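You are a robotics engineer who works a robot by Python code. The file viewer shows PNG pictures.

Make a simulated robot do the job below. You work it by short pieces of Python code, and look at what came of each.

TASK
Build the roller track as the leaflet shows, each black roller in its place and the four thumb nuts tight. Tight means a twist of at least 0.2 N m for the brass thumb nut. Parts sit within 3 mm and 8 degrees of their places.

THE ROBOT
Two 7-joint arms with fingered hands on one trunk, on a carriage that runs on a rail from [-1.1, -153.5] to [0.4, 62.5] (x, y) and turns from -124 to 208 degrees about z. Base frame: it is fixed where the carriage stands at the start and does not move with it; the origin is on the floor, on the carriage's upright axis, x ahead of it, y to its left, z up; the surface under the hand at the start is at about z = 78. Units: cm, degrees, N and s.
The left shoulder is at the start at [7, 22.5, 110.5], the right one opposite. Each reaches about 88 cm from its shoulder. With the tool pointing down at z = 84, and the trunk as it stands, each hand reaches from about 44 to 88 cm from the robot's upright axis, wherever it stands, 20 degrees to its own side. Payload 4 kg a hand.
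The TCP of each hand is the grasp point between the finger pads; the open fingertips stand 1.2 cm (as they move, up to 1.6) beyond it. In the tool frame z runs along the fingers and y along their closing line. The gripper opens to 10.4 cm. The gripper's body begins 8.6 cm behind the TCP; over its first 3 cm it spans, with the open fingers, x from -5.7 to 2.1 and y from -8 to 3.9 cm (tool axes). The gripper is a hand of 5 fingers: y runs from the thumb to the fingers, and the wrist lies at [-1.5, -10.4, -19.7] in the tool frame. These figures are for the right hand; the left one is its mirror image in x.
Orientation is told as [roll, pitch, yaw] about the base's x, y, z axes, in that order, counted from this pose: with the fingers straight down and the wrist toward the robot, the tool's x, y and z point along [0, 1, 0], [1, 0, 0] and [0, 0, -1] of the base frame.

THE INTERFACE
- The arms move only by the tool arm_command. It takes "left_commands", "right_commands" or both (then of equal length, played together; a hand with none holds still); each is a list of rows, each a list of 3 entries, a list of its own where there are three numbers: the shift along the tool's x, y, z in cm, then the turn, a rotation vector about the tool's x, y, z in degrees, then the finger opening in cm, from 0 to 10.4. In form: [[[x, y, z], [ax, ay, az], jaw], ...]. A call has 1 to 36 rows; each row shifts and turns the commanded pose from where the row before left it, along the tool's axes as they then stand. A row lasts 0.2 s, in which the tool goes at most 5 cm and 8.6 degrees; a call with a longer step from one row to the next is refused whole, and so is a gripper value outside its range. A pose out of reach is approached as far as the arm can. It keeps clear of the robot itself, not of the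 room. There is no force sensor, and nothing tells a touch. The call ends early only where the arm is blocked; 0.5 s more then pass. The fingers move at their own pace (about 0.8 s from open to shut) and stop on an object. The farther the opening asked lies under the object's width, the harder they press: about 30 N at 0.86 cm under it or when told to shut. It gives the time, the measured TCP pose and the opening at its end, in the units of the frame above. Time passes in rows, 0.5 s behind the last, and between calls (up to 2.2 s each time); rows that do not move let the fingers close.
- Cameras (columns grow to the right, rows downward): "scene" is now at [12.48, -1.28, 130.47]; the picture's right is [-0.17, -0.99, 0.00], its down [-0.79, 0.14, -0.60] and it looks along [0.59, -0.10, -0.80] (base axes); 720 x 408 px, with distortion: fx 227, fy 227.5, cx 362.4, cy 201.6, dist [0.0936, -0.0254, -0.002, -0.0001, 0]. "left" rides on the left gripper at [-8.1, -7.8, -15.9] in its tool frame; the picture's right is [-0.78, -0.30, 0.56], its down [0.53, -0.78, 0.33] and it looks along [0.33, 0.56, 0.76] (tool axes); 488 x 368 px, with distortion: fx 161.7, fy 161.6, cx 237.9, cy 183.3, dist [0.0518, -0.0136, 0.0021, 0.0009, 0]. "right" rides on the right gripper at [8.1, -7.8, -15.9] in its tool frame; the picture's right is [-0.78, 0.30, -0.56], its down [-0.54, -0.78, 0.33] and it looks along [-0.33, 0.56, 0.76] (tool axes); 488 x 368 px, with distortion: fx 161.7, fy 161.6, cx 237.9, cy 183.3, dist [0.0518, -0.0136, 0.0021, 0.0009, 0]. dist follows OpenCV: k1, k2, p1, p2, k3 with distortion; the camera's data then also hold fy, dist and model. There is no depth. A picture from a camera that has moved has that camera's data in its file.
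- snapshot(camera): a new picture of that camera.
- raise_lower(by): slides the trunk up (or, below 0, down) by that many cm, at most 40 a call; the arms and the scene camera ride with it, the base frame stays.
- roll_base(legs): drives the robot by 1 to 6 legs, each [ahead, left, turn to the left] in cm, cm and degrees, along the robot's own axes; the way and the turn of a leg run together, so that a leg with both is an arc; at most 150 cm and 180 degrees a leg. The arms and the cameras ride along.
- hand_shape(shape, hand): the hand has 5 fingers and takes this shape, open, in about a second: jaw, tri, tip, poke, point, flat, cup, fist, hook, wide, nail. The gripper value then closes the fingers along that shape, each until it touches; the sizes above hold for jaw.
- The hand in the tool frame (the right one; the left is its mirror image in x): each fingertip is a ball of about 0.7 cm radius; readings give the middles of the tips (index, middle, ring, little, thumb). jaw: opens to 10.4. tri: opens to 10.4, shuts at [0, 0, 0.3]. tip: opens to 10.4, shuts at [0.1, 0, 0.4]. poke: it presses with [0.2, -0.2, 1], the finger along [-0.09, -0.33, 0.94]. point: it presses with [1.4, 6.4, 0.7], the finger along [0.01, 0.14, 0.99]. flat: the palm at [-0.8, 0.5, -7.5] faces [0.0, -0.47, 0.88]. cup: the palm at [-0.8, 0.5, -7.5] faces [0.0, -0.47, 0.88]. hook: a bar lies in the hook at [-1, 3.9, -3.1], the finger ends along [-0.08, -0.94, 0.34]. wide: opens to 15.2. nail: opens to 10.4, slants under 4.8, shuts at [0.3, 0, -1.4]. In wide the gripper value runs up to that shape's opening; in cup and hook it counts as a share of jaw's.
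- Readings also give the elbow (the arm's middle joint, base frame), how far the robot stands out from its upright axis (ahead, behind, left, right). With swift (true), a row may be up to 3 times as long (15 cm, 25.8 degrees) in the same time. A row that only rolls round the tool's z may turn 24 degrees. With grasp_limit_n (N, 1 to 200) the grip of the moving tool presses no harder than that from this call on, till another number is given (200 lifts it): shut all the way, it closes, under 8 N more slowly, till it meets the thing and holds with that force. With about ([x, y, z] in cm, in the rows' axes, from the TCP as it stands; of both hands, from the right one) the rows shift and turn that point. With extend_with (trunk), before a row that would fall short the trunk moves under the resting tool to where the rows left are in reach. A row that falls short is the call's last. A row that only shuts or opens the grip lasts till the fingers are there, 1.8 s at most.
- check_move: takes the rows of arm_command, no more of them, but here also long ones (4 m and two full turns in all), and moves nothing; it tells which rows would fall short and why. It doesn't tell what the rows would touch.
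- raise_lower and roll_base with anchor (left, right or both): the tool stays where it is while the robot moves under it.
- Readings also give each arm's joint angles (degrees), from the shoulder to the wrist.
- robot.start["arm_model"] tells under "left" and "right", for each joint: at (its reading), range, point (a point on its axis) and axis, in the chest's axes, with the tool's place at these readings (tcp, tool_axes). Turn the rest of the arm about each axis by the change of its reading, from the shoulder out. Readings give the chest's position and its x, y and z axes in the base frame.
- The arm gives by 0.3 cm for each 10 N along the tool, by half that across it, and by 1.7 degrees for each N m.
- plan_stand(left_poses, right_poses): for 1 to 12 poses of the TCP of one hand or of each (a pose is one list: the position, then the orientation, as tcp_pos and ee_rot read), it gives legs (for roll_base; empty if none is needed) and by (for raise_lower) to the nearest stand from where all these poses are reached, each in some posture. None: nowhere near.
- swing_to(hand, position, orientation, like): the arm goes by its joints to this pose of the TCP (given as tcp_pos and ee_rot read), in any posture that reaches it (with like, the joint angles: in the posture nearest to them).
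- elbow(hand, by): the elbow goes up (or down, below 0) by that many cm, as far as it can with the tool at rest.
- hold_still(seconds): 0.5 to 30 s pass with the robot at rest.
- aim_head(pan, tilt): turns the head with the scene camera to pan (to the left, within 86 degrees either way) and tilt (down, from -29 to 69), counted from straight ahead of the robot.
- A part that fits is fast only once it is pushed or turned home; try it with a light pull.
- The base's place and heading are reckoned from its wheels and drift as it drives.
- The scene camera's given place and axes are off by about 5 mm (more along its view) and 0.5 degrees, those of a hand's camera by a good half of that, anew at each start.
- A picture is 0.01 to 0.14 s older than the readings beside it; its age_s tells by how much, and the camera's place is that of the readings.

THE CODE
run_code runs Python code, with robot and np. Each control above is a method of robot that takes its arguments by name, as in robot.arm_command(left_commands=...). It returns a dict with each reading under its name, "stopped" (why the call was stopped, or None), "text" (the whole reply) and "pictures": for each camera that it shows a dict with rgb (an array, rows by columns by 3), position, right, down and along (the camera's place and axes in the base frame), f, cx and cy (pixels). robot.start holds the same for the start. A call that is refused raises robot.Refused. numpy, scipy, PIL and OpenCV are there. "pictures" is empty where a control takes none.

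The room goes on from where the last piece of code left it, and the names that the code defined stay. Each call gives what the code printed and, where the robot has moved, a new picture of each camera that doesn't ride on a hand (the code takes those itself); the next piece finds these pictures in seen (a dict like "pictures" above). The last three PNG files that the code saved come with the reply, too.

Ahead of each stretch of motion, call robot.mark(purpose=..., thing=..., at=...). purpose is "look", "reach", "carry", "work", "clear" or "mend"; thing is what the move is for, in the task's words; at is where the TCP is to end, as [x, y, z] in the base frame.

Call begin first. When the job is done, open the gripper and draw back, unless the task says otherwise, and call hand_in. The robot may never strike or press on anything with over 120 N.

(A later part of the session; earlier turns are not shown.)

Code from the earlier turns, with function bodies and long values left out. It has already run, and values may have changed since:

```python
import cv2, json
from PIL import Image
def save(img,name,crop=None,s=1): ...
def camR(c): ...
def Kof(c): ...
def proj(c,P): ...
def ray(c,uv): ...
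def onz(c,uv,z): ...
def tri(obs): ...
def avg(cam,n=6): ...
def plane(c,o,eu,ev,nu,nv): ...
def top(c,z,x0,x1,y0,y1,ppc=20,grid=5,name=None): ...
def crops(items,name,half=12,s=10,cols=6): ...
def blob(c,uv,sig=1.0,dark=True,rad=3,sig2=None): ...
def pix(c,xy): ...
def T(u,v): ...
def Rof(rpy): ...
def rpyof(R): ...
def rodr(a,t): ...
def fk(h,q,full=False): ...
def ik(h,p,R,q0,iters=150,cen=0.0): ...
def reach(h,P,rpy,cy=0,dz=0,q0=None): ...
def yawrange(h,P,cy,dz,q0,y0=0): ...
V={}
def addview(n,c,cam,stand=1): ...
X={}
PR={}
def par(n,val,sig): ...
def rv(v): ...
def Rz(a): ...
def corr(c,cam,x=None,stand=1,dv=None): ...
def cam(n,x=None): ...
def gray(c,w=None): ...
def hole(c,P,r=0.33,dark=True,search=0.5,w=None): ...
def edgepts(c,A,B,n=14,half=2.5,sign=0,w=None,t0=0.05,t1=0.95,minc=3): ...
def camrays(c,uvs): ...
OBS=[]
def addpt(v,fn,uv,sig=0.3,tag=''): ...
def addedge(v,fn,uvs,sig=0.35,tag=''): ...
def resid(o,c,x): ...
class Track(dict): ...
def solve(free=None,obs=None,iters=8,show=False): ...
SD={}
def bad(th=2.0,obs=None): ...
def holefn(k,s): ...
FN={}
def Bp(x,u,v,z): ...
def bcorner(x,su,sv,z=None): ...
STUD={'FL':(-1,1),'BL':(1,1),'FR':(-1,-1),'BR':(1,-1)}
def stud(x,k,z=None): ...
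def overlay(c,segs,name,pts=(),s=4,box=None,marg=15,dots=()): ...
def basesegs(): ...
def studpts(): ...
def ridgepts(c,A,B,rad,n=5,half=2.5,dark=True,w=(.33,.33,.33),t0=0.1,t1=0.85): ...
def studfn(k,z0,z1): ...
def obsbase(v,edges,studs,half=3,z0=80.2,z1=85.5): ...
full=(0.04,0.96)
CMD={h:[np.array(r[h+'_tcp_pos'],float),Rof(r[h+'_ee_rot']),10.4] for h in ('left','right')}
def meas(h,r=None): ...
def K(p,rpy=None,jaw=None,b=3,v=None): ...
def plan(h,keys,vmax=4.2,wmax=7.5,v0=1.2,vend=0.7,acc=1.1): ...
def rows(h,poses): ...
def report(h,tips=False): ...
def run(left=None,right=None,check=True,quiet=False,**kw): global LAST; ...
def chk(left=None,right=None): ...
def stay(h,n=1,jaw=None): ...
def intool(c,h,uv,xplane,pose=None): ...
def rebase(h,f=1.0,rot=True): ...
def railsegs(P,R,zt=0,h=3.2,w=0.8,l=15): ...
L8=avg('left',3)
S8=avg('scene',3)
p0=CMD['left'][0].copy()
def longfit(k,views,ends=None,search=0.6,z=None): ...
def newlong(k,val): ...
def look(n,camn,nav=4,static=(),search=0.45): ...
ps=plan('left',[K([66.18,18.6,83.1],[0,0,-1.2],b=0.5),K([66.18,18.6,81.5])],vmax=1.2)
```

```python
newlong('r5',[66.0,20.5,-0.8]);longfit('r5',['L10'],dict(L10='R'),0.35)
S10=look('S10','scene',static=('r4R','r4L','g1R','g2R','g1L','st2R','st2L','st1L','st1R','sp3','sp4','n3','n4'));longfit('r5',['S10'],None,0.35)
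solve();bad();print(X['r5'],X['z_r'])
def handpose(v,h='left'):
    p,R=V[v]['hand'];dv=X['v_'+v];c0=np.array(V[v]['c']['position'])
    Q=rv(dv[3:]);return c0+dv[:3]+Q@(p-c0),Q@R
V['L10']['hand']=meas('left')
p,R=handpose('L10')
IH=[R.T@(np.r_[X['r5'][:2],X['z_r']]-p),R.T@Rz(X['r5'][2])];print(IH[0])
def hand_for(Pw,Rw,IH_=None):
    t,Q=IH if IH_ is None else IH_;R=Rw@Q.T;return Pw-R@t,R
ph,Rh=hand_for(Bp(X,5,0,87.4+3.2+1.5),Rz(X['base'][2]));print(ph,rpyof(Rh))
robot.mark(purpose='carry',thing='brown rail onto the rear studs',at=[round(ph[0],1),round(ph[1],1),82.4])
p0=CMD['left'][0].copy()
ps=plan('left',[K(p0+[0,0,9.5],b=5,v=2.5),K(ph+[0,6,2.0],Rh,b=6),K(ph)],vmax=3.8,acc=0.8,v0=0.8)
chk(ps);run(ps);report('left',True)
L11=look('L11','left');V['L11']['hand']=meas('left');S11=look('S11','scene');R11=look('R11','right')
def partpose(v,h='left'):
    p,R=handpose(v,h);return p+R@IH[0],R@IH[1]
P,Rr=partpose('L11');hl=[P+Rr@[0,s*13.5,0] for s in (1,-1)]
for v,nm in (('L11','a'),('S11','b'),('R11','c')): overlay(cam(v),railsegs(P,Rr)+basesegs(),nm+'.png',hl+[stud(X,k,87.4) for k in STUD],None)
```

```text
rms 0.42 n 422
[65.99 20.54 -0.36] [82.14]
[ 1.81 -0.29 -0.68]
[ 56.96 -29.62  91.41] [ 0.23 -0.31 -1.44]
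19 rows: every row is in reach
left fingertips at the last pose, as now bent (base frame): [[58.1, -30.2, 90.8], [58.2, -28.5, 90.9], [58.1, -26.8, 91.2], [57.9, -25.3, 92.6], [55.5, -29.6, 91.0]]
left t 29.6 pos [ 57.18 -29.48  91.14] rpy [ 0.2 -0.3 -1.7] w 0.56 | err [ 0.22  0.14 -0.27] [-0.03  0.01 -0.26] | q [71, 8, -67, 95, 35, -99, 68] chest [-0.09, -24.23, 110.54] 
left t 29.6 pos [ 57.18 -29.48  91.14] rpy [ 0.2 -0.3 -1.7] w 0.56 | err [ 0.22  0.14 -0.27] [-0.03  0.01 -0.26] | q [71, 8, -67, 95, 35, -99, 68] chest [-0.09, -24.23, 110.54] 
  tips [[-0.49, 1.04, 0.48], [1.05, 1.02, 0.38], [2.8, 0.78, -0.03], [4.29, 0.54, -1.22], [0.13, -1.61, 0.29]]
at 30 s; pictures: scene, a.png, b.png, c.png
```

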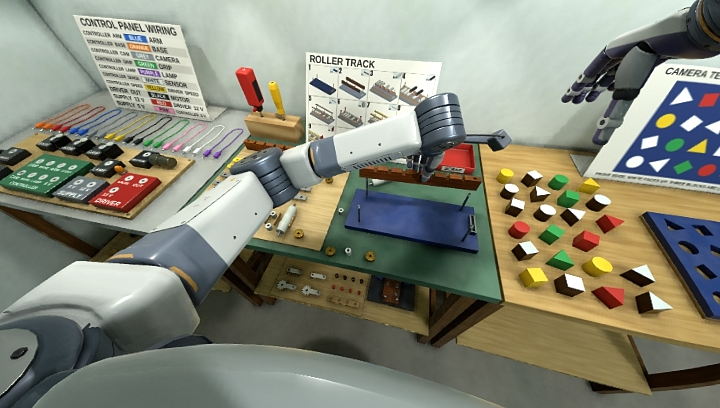

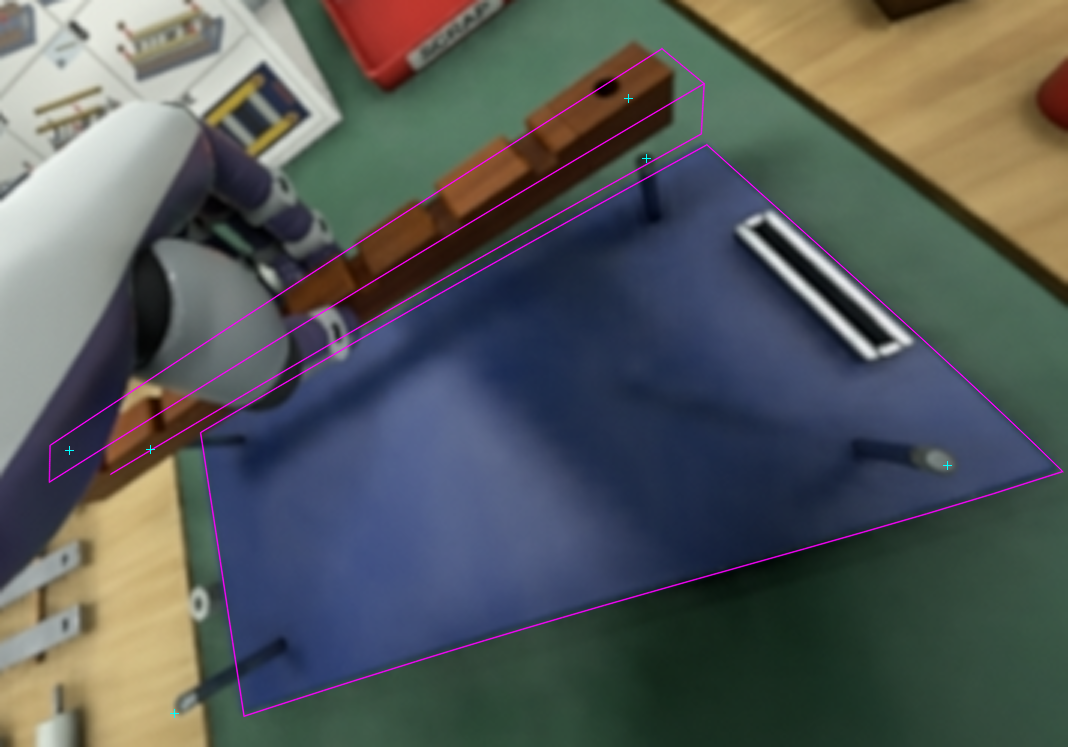

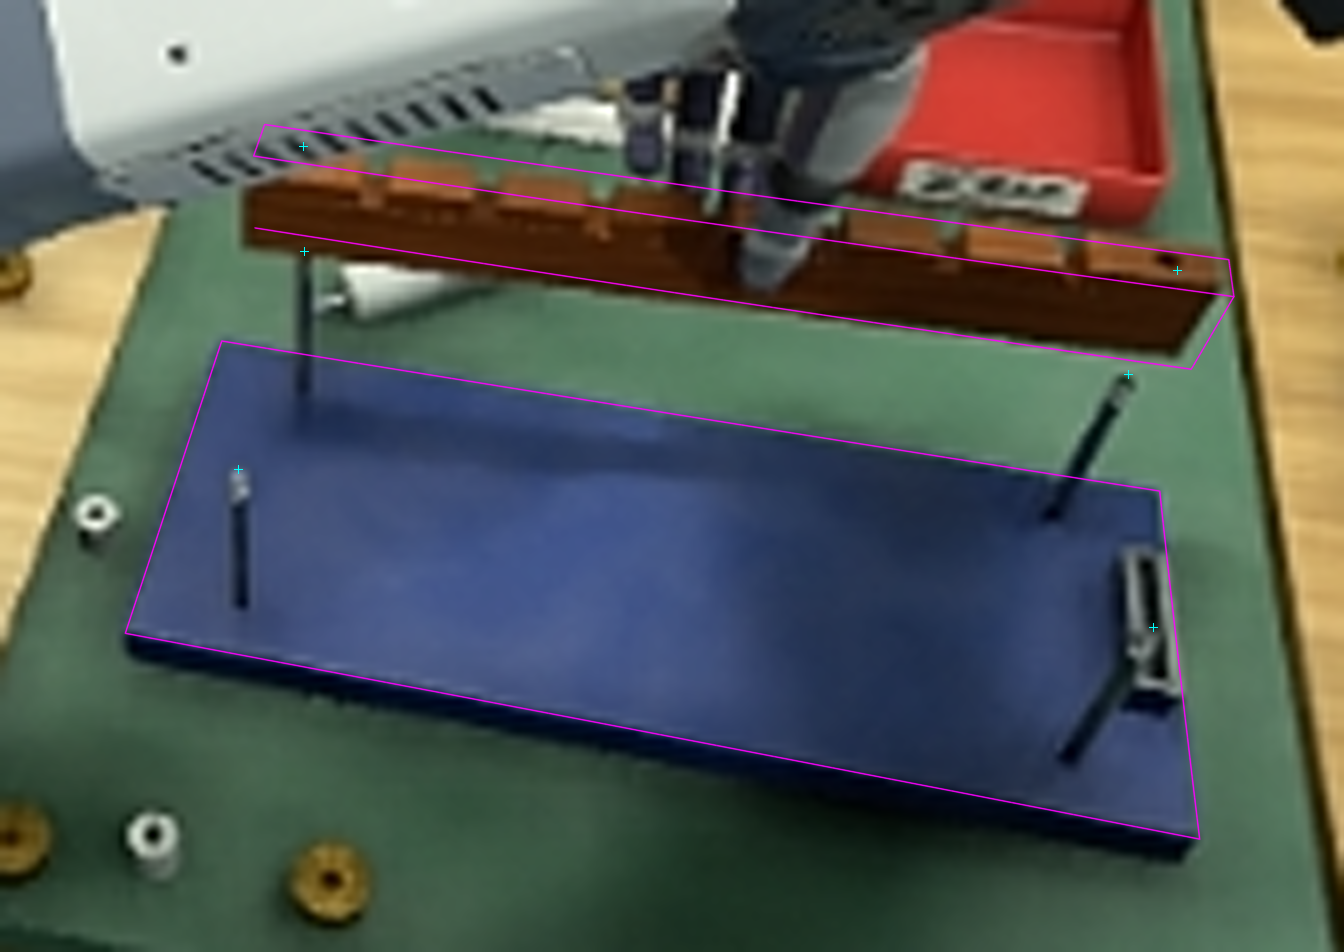

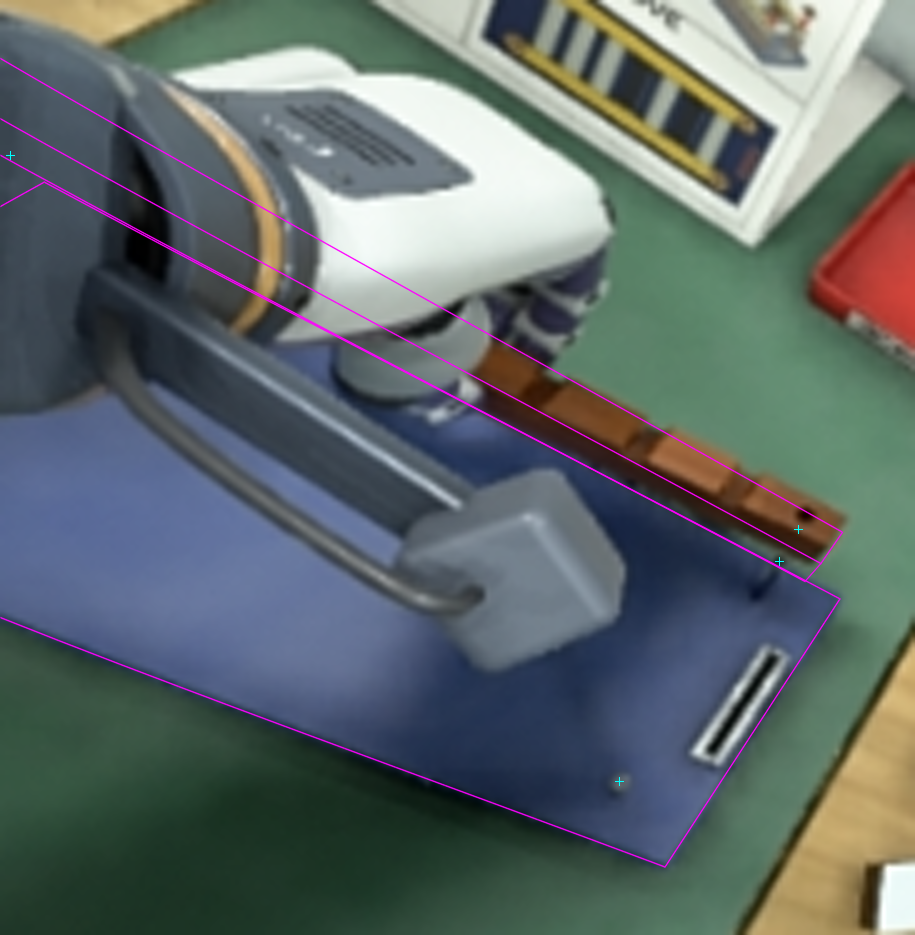

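```python
obsbase('L11',dict(front=full,right=full,left=(0.04,0.8)),['FL','FR','BR'],3,80.6,85.5)
obsbase('S11',dict(front=full,back=(0.14,0.88),left=full),['FL','BL','FR','BR'],2)
obsbase('R11',dict(front=(0.45,0.96),right=full),[],2)
for k in ('sp3','sp4','n3','n4'): addpt('S11',FN[k],hole(cam('S11'),FN[k](X),search=0.4),0.35,k)
for k in ('sp3','st1R','st2R'): addpt('L11',FN[k],hole(cam('L11'),FN[k](X),search=0.6),0.35,k)
solve()
obsbase('L11',dict(front=full,right=full,left=(0.04,0.8)),['FL','FR','BR'],2,80.6,85.5)
solve();bad()
for k in ('m_left','m_scene','m_right','base','L','W','z_b','z_r','bdim','v_L11'): print(k,X[k],SD[k])
def Pp(x,n,a,b,c): q=x[n];return q[:3]+rv(q[3:])@np.array([a,b,c])
par('rh',3.2,0.2);par('rw',0.8,0.05)
def railobs(n,v,holes='',edges=(),half=2.5,search=0.6):
    OBS[:]=[o for o in OBS if not(o[0]==v and o[5].startswith(n+'_'))]
    c=cam(v)
    for e in holes:
        fn=(lambda s:lambda x:Pp(x,n,0,s*x['L'][0]/2,0))(1 if e=='L' else -1)
        addpt(v,fn,hole(c,fn(X),search=search),0.3,n+'_h'+e)
    for (su,sz,y0,y1,w) in edges:
        fn=(lambda su,sz,y0,y1:lambda x:(Pp(x,n,su*x['rw'][0],y0,-sz*x['rh'][0]),Pp(x,n,su*x['rw'][0],y1,-sz*x['rh'][0])))(su,sz,y0,y1)
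        addedge(v,fn,edgepts(c,*fn(X),n=max(1,int(abs(y1-y0)/2.2)),half=half,w=w,t0=0,t1=1),0.4,n+'_e%d%d'%(su,sz))
def showrail(n,views):
    for v,nm in zip(views,'abc'):
        P,Rr=X[n][:3],rv(X[n][3:]);dots=[d for o in OBS if o[0]==v and o[5].startswith(n+'_') for d in (o[3][0] if o[1]=='e' else [o[3]])]
        overlay(cam(v),railsegs(P,Rr,h=X['rh'][0]),nm+'.png',[P+Rr@[0,s*13.5,0] for s in (1,-1)]+[stud(X,k,87.0) for k in ('BL','BR')],None,dots=dots)
P,Rr=partpose('L11');par('P1',np.r_[P+[0.1,0,-0.1],2,0,2.5],[1,1,0.3,3,2,5])
railobs('P1','L11','R',search=1.0);railobs('P1','R11','R',search=1.0);railobs('P1','S11','R',search=1.0)
solve(free=['P1']);print(X['P1'],SD['P1']);showrail('P1',['L11','S11','R11'])
```

```text
rms 0.57 n 516
rms 0.58 n 516
S11 B_back [-0.  -0.4 -0.5 -0.6 -0.7 -0.7  1.5 -1. ]
R11 B_right [ 1.3 -0.5 -0.5 -0.5  1. ]
L11 B_right [ 1.5 -0.2 -0.4 -0.2  1. ]
m_left [ 0.04  0.01  0.33 -0.06  0.04 -0.15] [0.16 0.16 0.18 0.1  0.1  0.1 ]
m_scene [ 0.27  0.02 -0.9  -0.28 -0.23 -0.03] [0.16 0.21 0.19 0.15 0.08 0.09]
m_right [ 0.12 -0.04 -0.15 -0.15  0.27 -0.16] [0.18 0.18 0.19 0.17 0.2  0.14]
base [ 51.73 -27.77  -0.42] [0.16 0.15 0.08]
L [26.96] [0.04]
W [9.99] [0.04]
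z_b [80.04] [0.18]
z_r [82.11] [0.18]
bdim [ 6.97 17.1  17.02] [0.02 0.03 0.04]
v_L11 [-0.03 -0.   -0.01  0.02  0.02  0.06] [0.05 0.05 0.05 0.07 0.07 0.06]
rms 0.58 n 522
[ 57.02 -27.6   91.74   1.5   -0.01   2.65] [0.76 0.06 0.28 1.28 2.   3.24]
at 30 s; pictures: a.png, b.png, c.png
```

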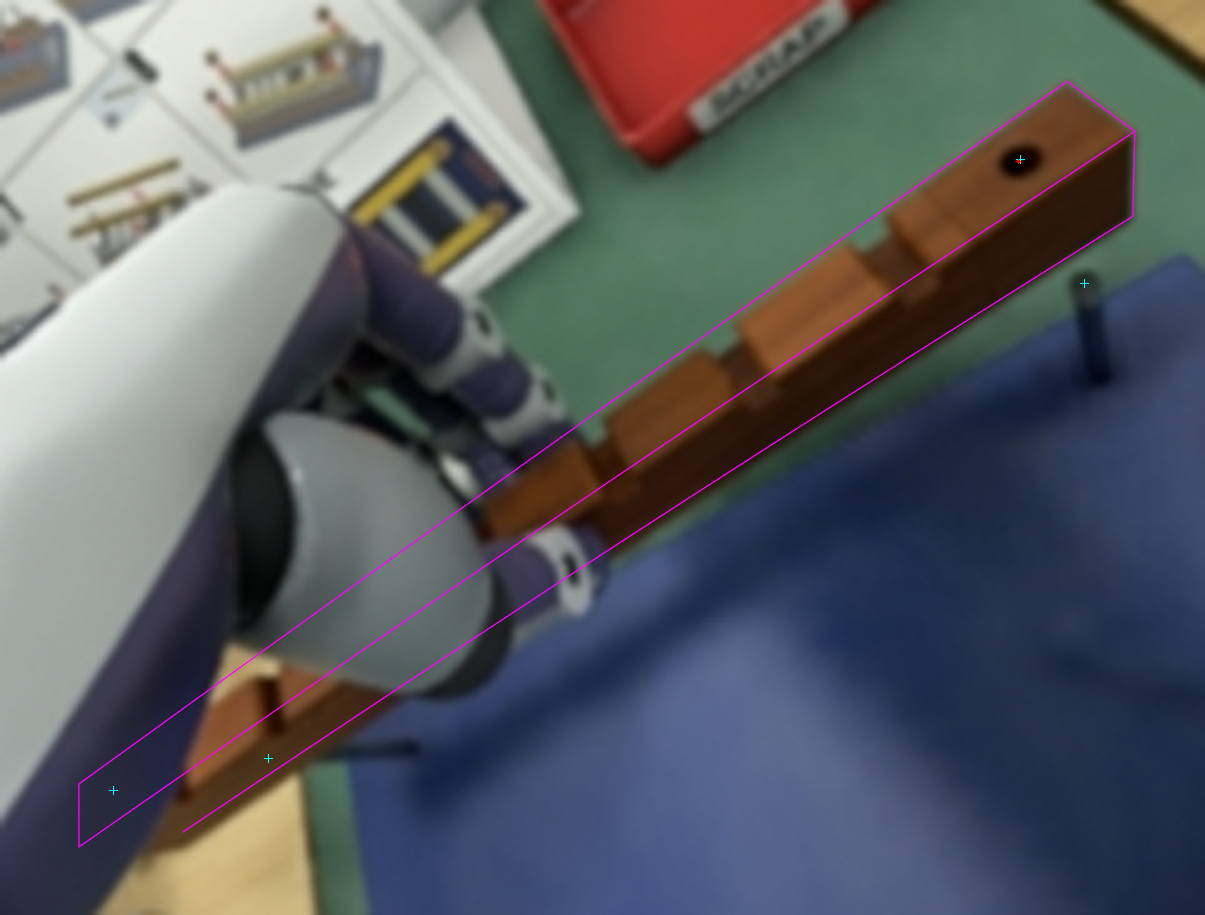

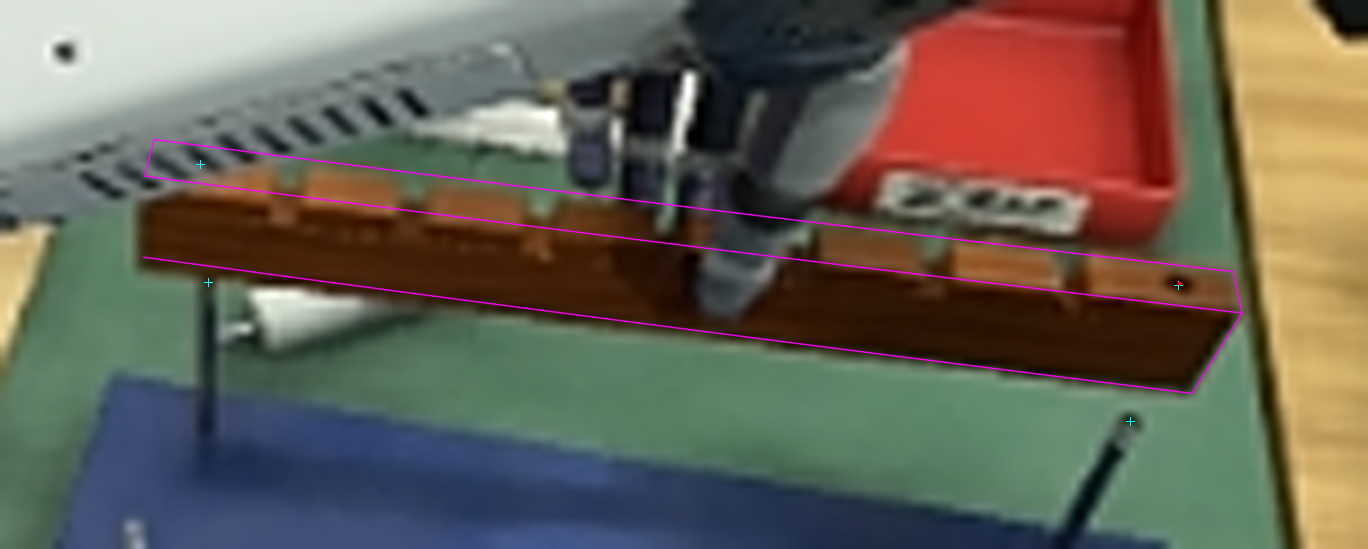

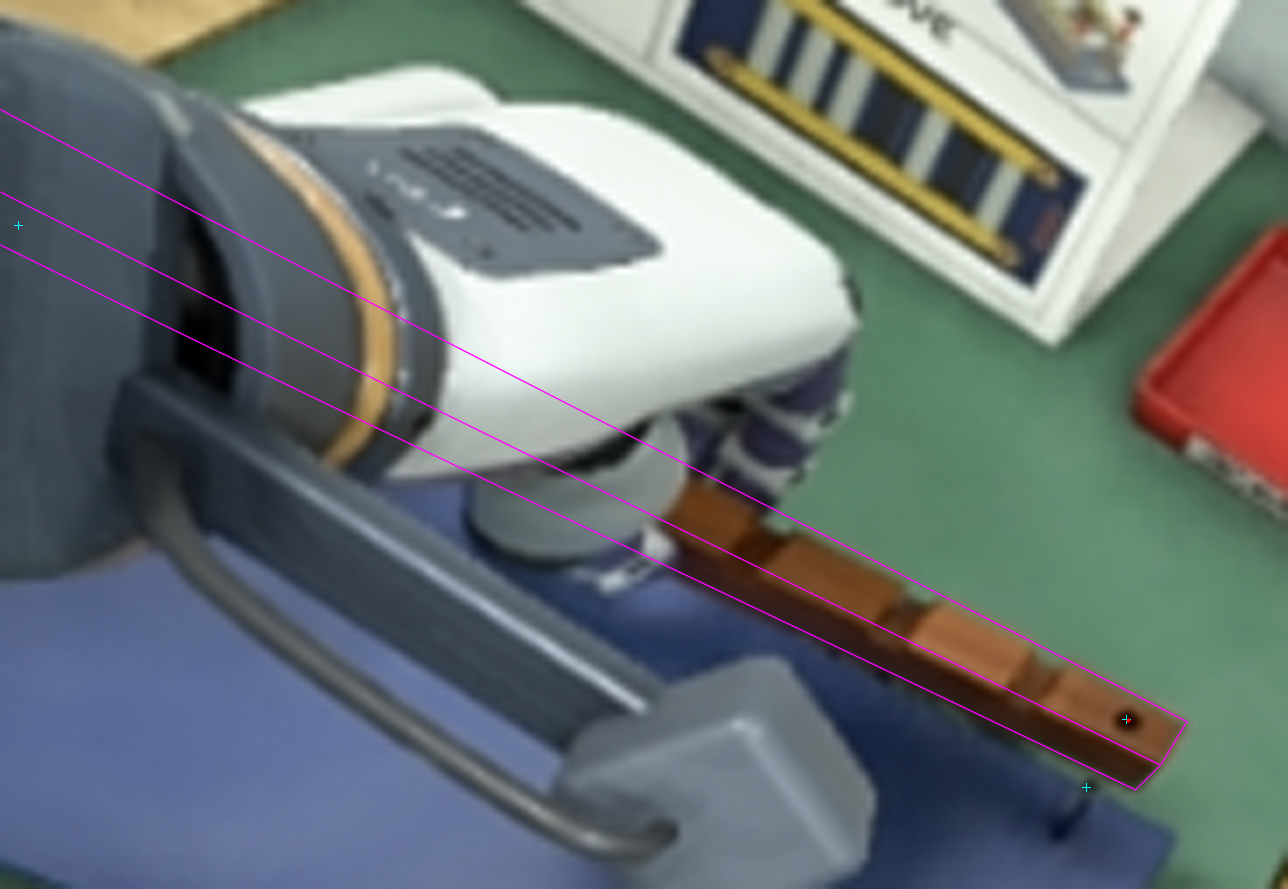

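```python
RG=(1,-1,0);BR_=(.5,.3,.2)
teeth=[(-14.8,-11.5),(-10.1,-7.9),(-6.5,-4.3),(-2.9,-0.7),(0.7,2.9),(4.3,6.5),(7.9,10.1),(11.5,14.8)]
def railall(n,l,s,r,half):
    railobs(n,l,'R',[(1,0,a,b,RG) for a,b in teeth[:3]]+[(-1,0,a,b,BR_) for a,b in teeth[:3]]+[(-1,1,-14.5,-4.5,RG),(-1,1,8.5,14,RG)],half)
    railobs(n,s,'R',[(1,0,a,b,RG) for a,b in teeth[:3]+teeth[5:7]]+[(-1,0,a,b,BR_) for a,b in teeth[:3]+teeth[5:7]]+[(-1,1,-14.5,-4,RG),(-1,1,0,5.5,RG),(-1,1,12,14.8,RG)],half)
    if r: railobs(n,r,'R',[(1,0,a,b,RG) for a,b in teeth[:3]]+[(-1,0,a,b,BR_) for a,b in teeth[:3]]+[(-1,1,-14.5,-3,RG)],min(half,2))
X['P1']=np.array([56.85,-27.6,91.6,0.8,0,3.5]);PR['P1']=(X['P1'].copy(),np.array([1,1,0.5,3,5,5]))
for half in (3,2,1.5):
    railall('P1','L11','S11','R11',half);solve(free=['P1','rh'],obs=[o for o in OBS if o[5].startswith('P1')]);print(X['P1'],SD['P1'],X['rh'])
bad(1.5,[o for o in OBS if o[5].startswith('P1')]);showrail('P1',['L11','S11','R11'])
```

```text
rms 0.35 n 45
[ 56.71 -27.62  91.81   1.72  -0.13   3.82] [0.05 0.03 0.07 0.39 0.82 0.26] [3.26]
rms 0.34 n 45
[ 56.71 -27.63  91.81   1.74  -0.28   3.81] [0.05 0.03 0.07 0.39 0.81 0.26] [3.26]
rms 0.38 n 45
[ 56.71 -27.62  91.8    1.74  -0.26   3.81] [0.05 0.03 0.07 0.39 0.81 0.26] [3.26]
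at 30 s; pictures: a.png, b.png, c.png
```

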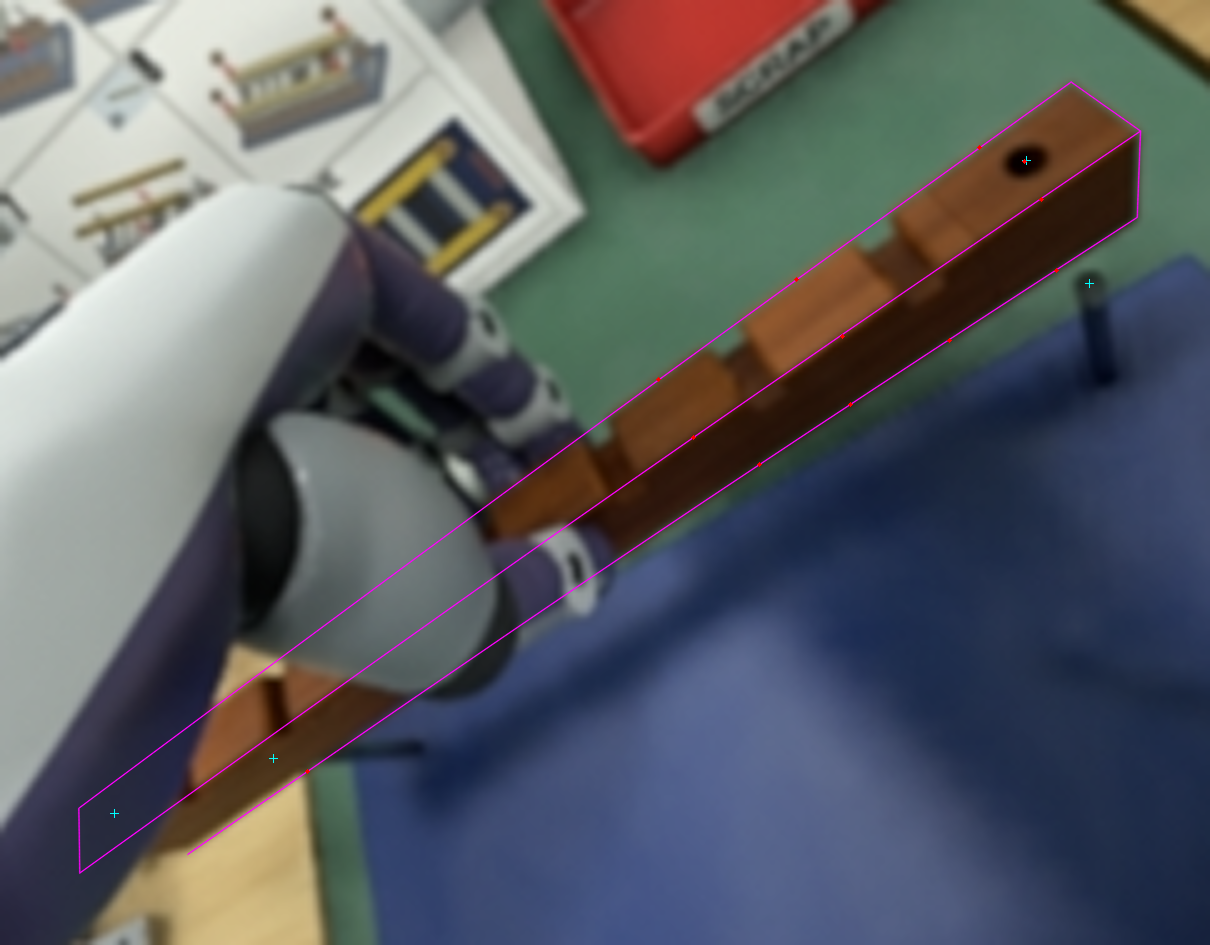

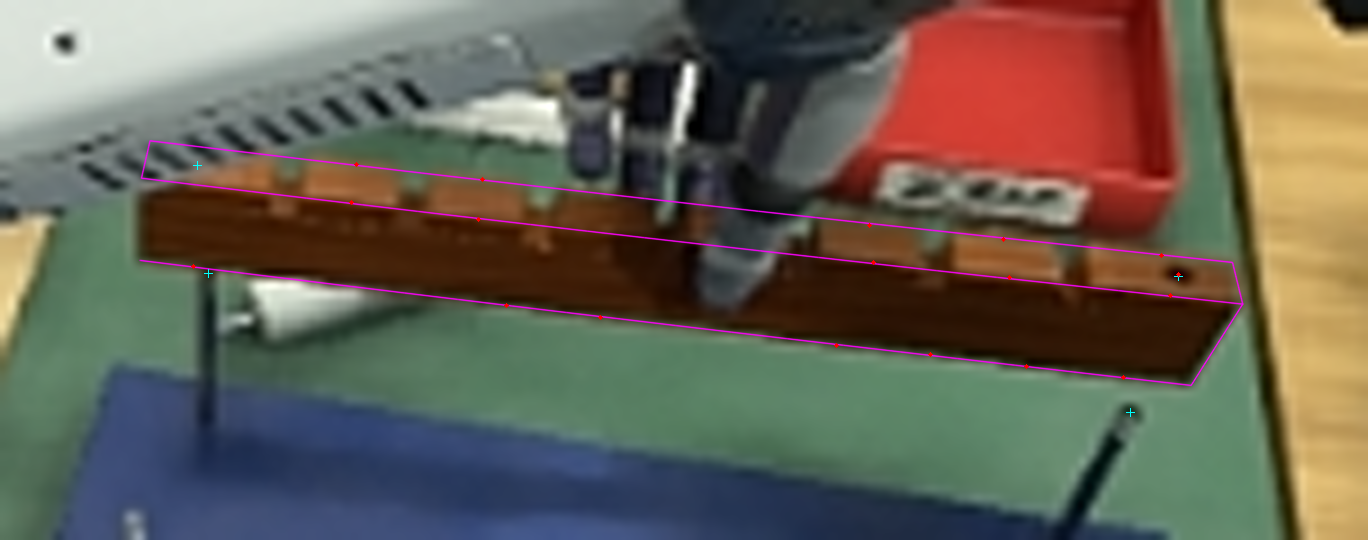

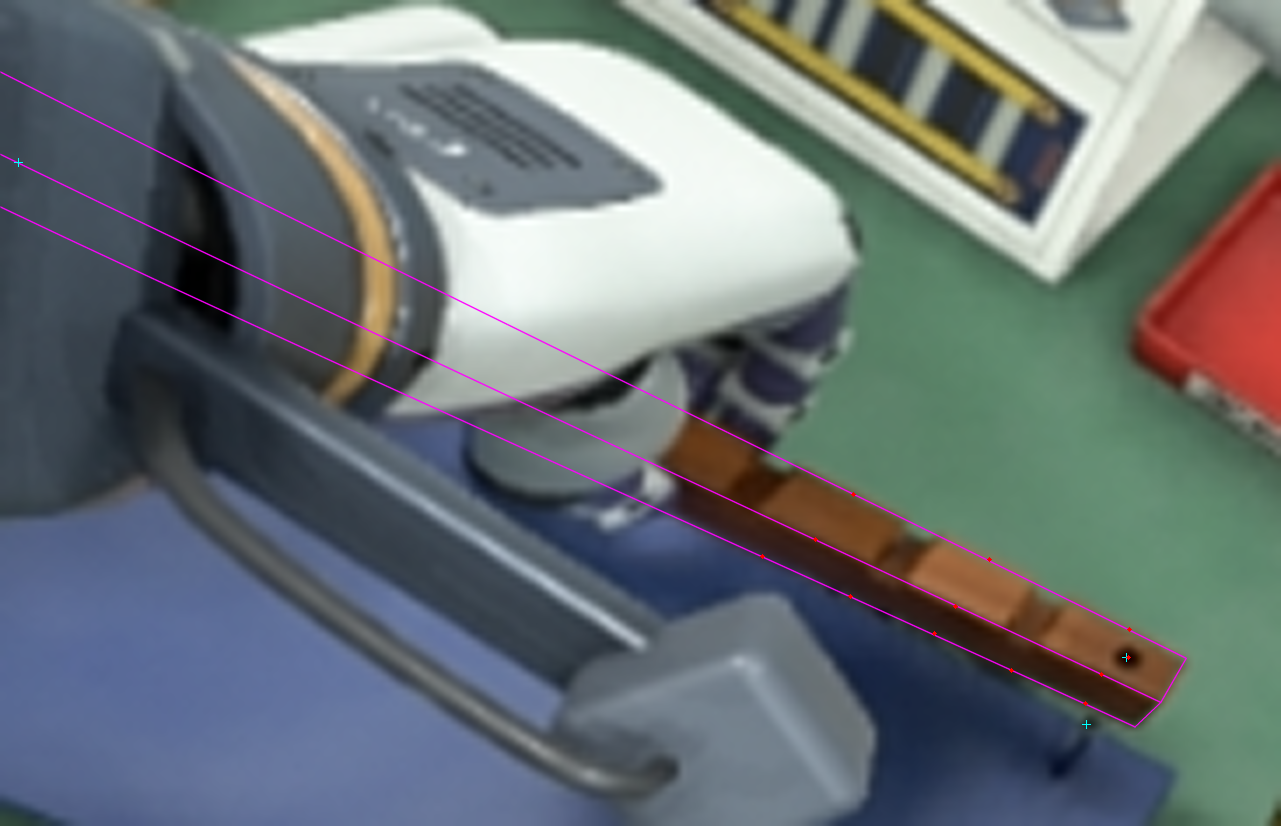

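```python
X['z_tip']=np.array([87.0])
def correct(h,Pn,Rn,Pt,Rt):
    # part now at (Pn,Rn); wanted at (Pt,Rt): the same rigid change is applied to the commanded pose
    p,R=meas(h);Q=Rt@Rn.T;pn=Pt+Q@(p-Pn)
    return CMD[h][0]+(pn-p),Q@CMD[h][1]
Pt=Bp(X,5,0,87.0+3.2+0.6);Rt=Rz(X['base'][2])
pc,Rc=correct('left',X['P1'][:3],rv(X['P1'][3:]),Pt,Rt);print(pc,rpyof(Rc))
run(plan('left',[K(pc,Rc)],vmax=0.6,wmax=1.5,v0=0.4,vend=0.3));report('left',True)
def triple(i,sides='LSR'):
    for s,cn in (('L','left'),('S','scene'),('R','right')):
        if s in sides: look(s+str(i),cn)
    if 'L' in sides: V['L%d'%i]['hand']=meas('left')
    if 'R' in sides: V['R%d'%i]['hand']=meas('right')
def regbase(i):
    obsbase('L%d'%i,dict(front=full,left=(0.04,0.8)),['FL','FR','BR'],2,80.6,85.0)
    obsbase('S%d'%i,dict(front=full,left=full),['FL','BL','FR','BR'],2,80.6,85.0)
    obsbase('R%d'%i,dict(front=(0.45,0.96),right=(0.02,0.25)),[],2)
    for k in ('sp3','sp4','n3','n4'): addpt('S%d'%i,FN[k],hole(cam('S%d'%i),FN[k](X),search=0.4),0.35,k)
    vs=['L%d'%i,'S%d'%i,'R%d'%i]
    solve(free=['v_'+v for v in vs],obs=[o for o in OBS if o[0] in vs])
OBS[:]=[o for o in OBS if not(o[5]=='B_right' and o[0] in('L11','R11','R1'))]
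obsbase('L11',dict(front=full,right=(0.02,0.28),left=(0.04,0.8)),['FL','FR','BR'],2,80.6,85.5)
solve()
triple(12);regbase(12)
par('P2',np.r_[Pt,0,0,X['base'][2]],[1,1,0.5,3,5,5])
for half in (3,1.5):
    railall('P2','L12','S12','R12',half);solve(free=['P2'],obs=[o for o in OBS if o[5].startswith('P2')]);print(X['P2'],SD['P2'])
def holeerr(n,row,depth):
    for s,k in ((1,row+'L'),(-1,row+'R')): print(k,'hole mouth - tip',Pp(X,n,0,s*X['L'][0]/2,-depth)-stud(X,k))
holeerr('P2','B',3.2);showrail('P2',['L12','S12','R12'])
```

```text
[ 56.82 -29.86  90.46] [-1.53 -0.15 -5.66]
left t 30.7 pos [ 57.05 -29.85  90.35] rpy [-1.5 -0.3 -5.4] w 0.56 | err [ 0.23  0.01 -0.11] [ 0.01 -0.15  0.26] | q [70, 10, -67, 96, 36, -95, 66] chest [-0.09, -24.23, 110.54] 
left t 30.7 pos [ 57.05 -29.85  90.35] rpy [-1.5 -0.3 -5.4] w 0.56 | err [ 0.23  0.01 -0.11] [ 0.01 -0.15  0.26] | q [70, 10, -67, 96, 36, -95, 66] chest [-0.09, -24.23, 110.54] 
  tips [[-0.49, 1.04, 0.48], [1.05, 1.02, 0.38], [2.8, 0.78, -0.03], [4.29, 0.54, -1.22], [0.13, -1.61, 0.29]]
rms 0.48 n 555
rms 0.43 n 72
rms 0.19 n 45
[ 56.7  -27.88  90.85  -0.35  -0.09  -0.12] [0.05 0.03 0.07 0.38 0.46 0.26]
rms 0.24 n 45
[ 56.7  -27.87  90.85  -0.4   -0.1   -0.14] [0.05 0.03 0.07 0.38 0.46 0.26]
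BL hole mouth - tip [-0.09 -0.08  0.56]
BR hole mouth - tip [ 0.04 -0.08  0.74]
at 31 s; pictures: scene, a.png, b.png, c.png
```

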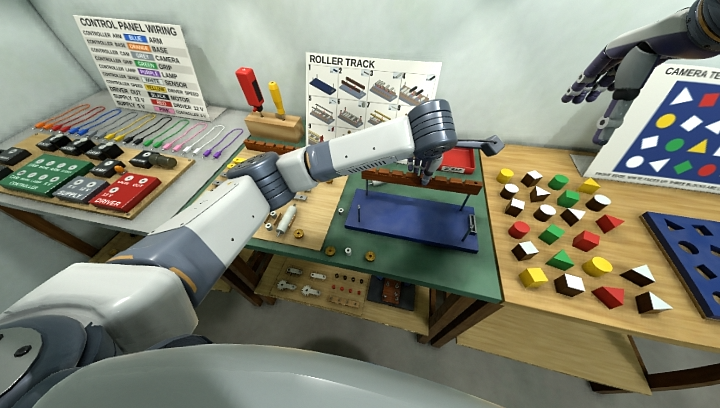

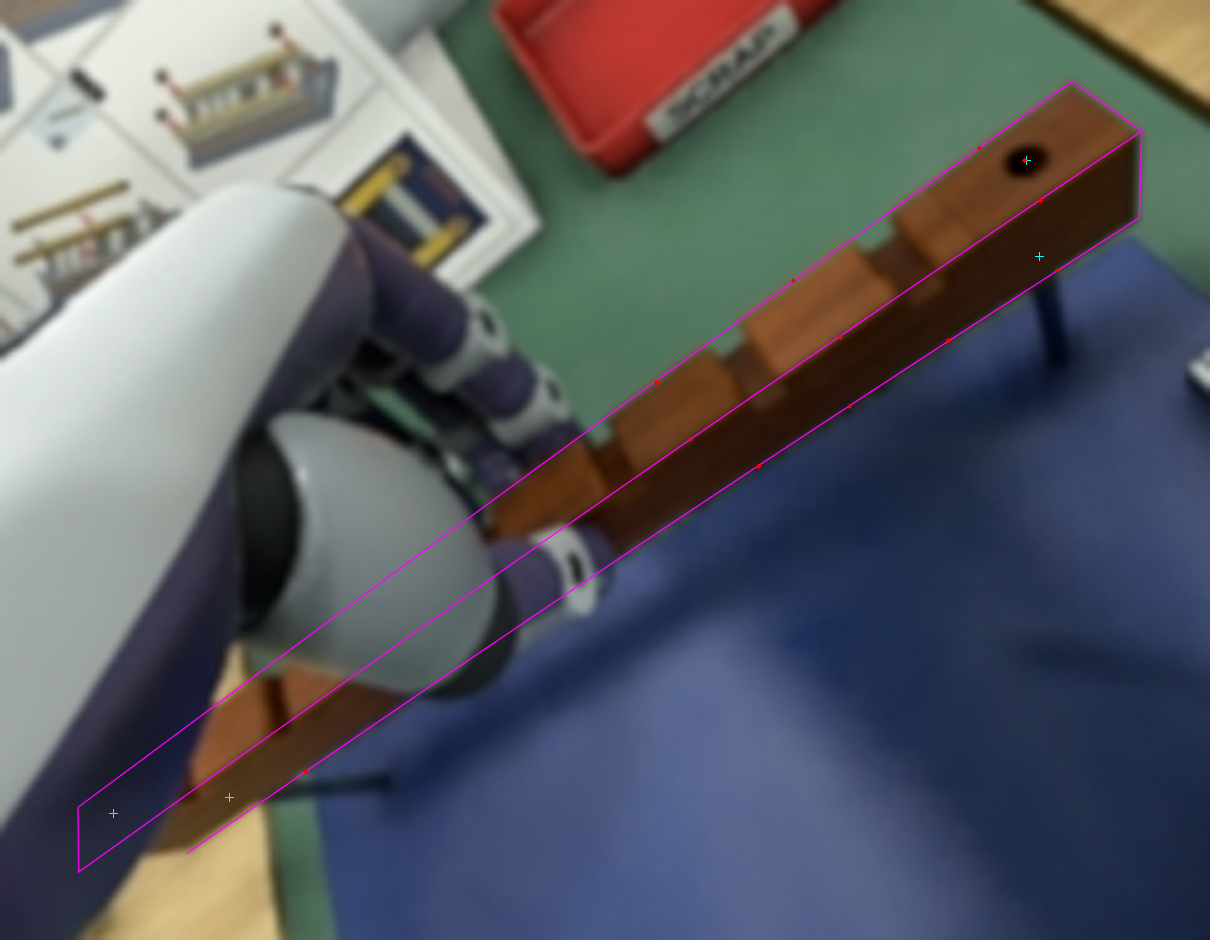

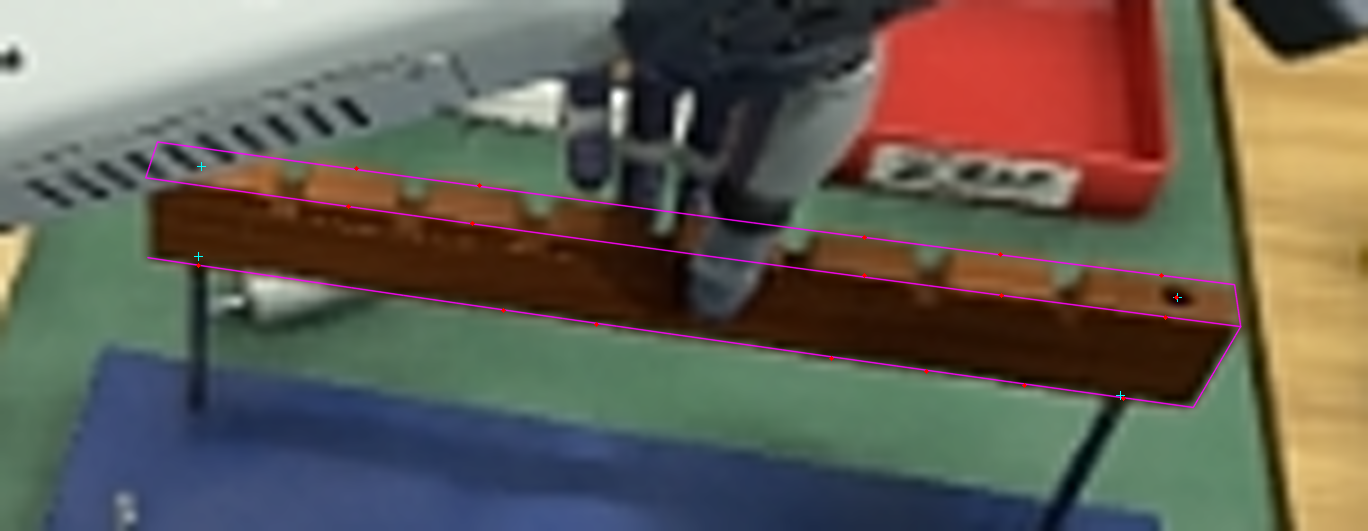

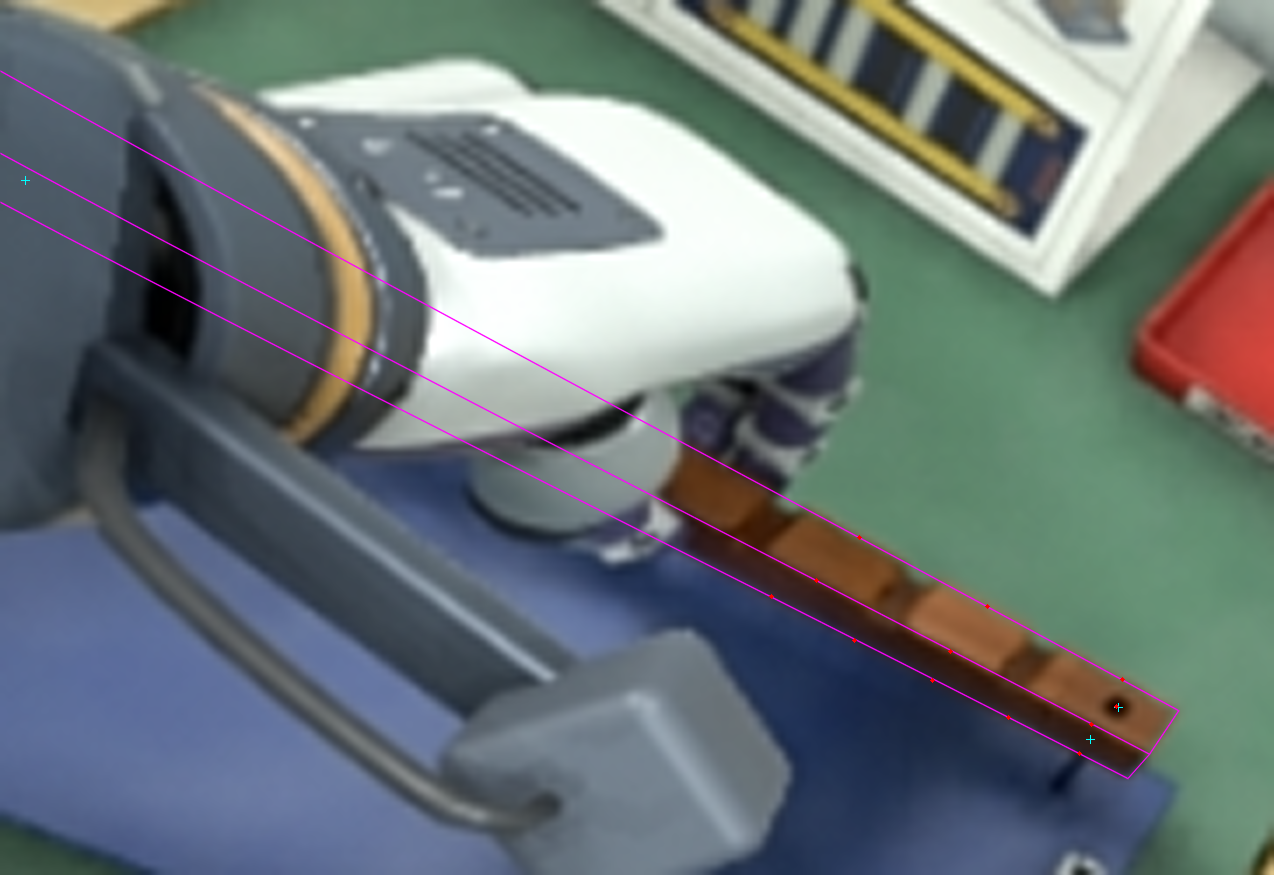

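```python
Pt=Bp(X,5,0,90.4)
pc,Rc=correct('left',X['P2'][:3],rv(X['P2'][3:]),Pt,Rt)
run(plan('left',[K(pc,Rc,b=0.2),K(pc+[0,0,-1.7])],vmax=0.45,v0=0.3,vend=0.3))
triple(13);regbase(13)
par('P3',np.r_[Pt+[0,0,-1.7],0,0,X['base'][2]],[1,1,0.5,3,5,5])
for half in (3,1.5):
    railall('P3','L13','S13','R13',half);solve(free=['P3'],obs=[o for o in OBS if o[5].startswith('P3')]);print(X['P3'],SD['P3'])
holeerr('P3','B',3.2);showrail('P3',['L13','S13'])
```

```text
left t 32.0 pos [ 56.93 -29.93  89.11] rpy [-1.2 -0.6 -6. ] w 0.59 | err [ 0.08 -0.14  0.81] [-0.12 -0.58 -0.05] | q [69, 10, -69, 96, 35, -93, 66] chest [-0.3, -24.2, 110.4] 
rms 0.42 n 68
rms 2.77 n 25
[ 56.7  -27.91  89.7    0.74  -0.14  -0.06] [0.07 0.04 0.1  0.58 0.86 0.34]
rms 0.3 n 46
[ 56.73 -27.89  89.72   0.18   0.17  -0.46] [0.05 0.03 0.07 0.37 0.46 0.22]
BL hole mouth - tip [-0.   -0.07 -0.44]
BR hole mouth - tip [-0.02 -0.07 -0.52]
at 32 s; pictures: scene, a.png, b.png
```

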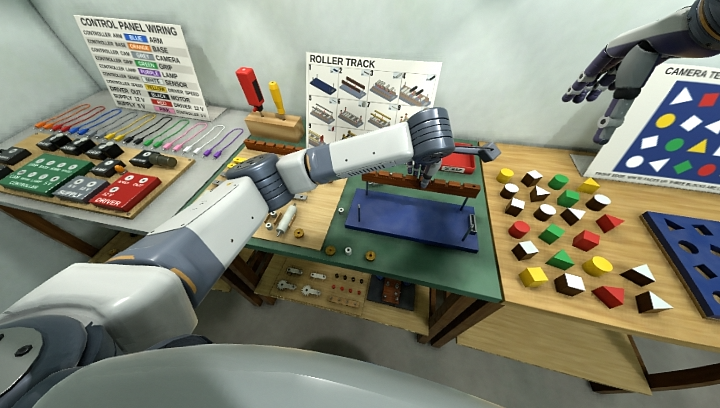

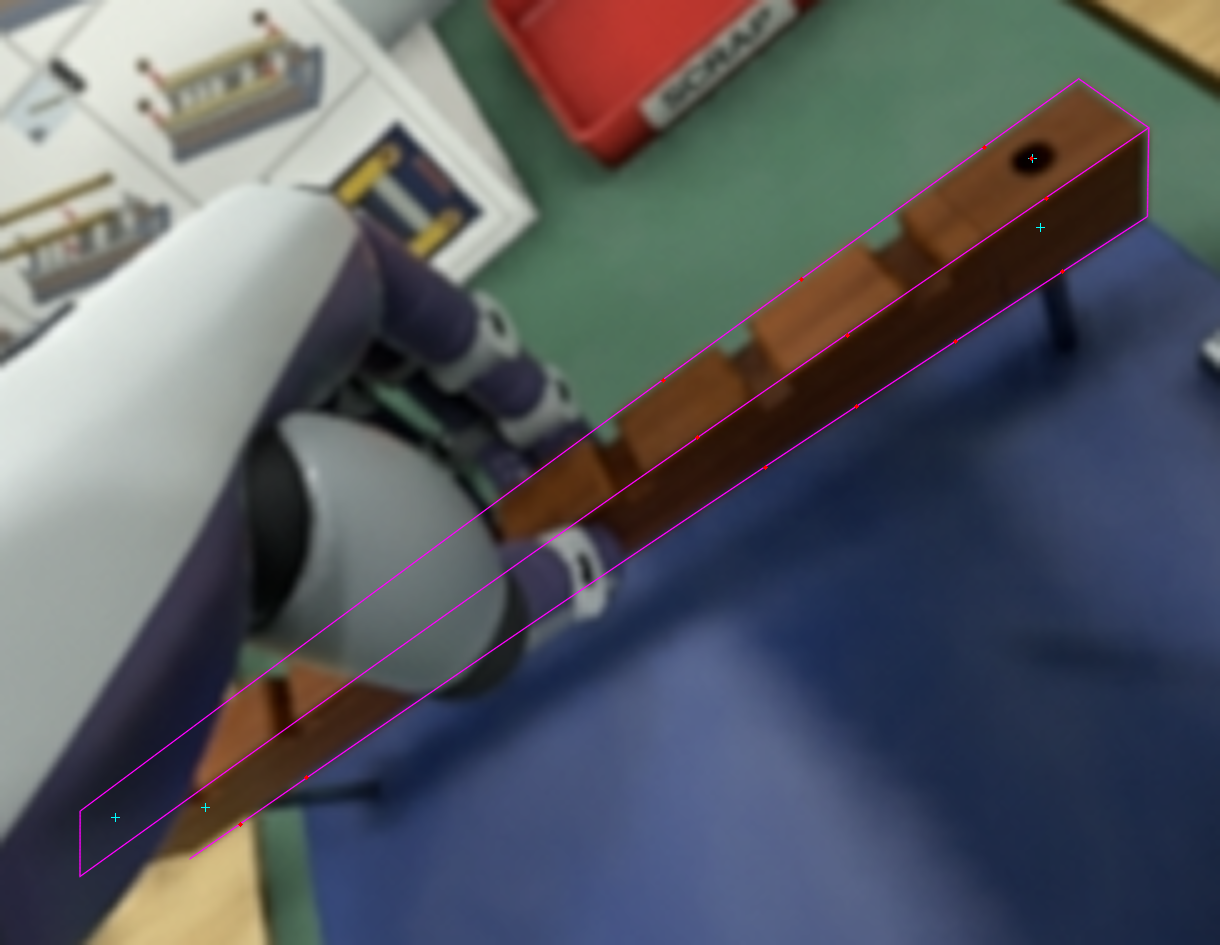

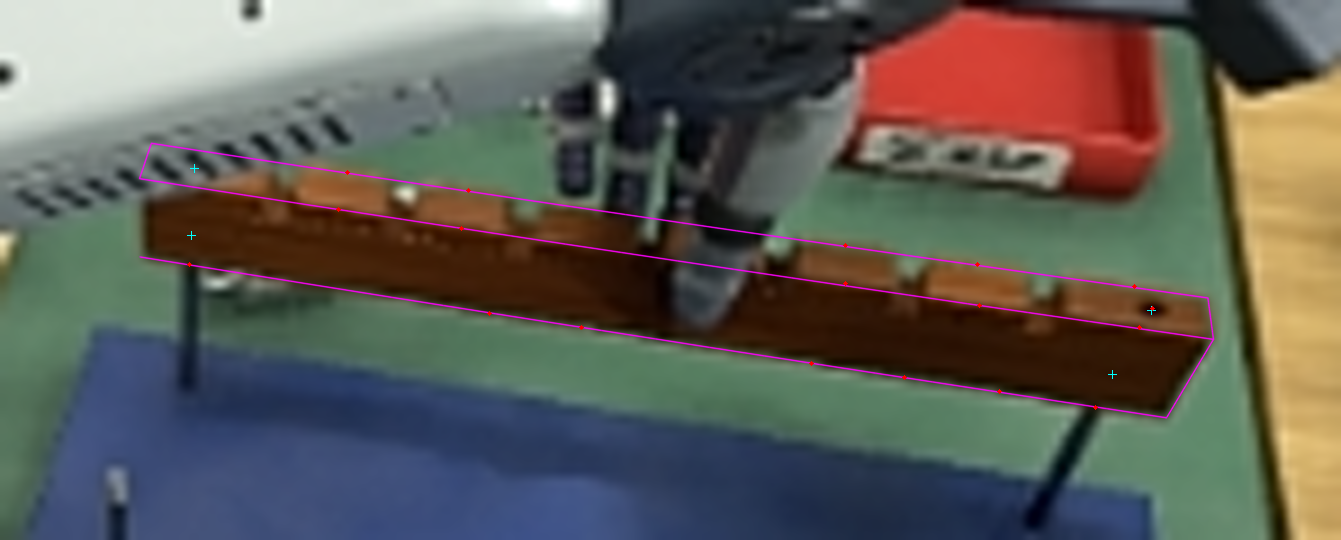

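```python
def sideview(c,P,half=(1.5,2),ppc=100):
    d=np.array(P)-c['position'];u=np.cross(d,[0,0,1.]);u/=np.linalg.norm(u)
    im=plane(c,np.array(P)-u*half[0]+[0,0,half[1]],u/ppc,[0,0,-1/ppc],int(2*half[0]*ppc),int(2*half[1]*ppc)).copy()
    for k in range(-4,5): cv2.line(im,(0,int((half[1]-k*0.5)*ppc)),(12 if k else 30,int((half[1]-k*0.5)*ppc)),(0,255,255),1)
    cv2.line(im,(int(half[0]*ppc),0),(int(half[0]*ppc),15),(0,255,255),1)
    return im
ims=[sideview(cam(v),stud(X,k,86.5)) for v,k in (('L11','FR'),('L13','FR'),('L13','FL'),('R1','BL'),('S1','FL'),('S1','BR'),('S1','BL'),('L11','BR'))]
im=np.vstack([np.hstack(ims[:4]),np.hstack(ims[4:])]).astype(np.float32);im=(255*(im/255)**0.7).astype(np.uint8)
Image.fromarray(im).save('a.png')
save(V['L13']['c']['rgb'],'b.png',None,3)
```

```text
at 32 s; pictures: a.png, b.png
```

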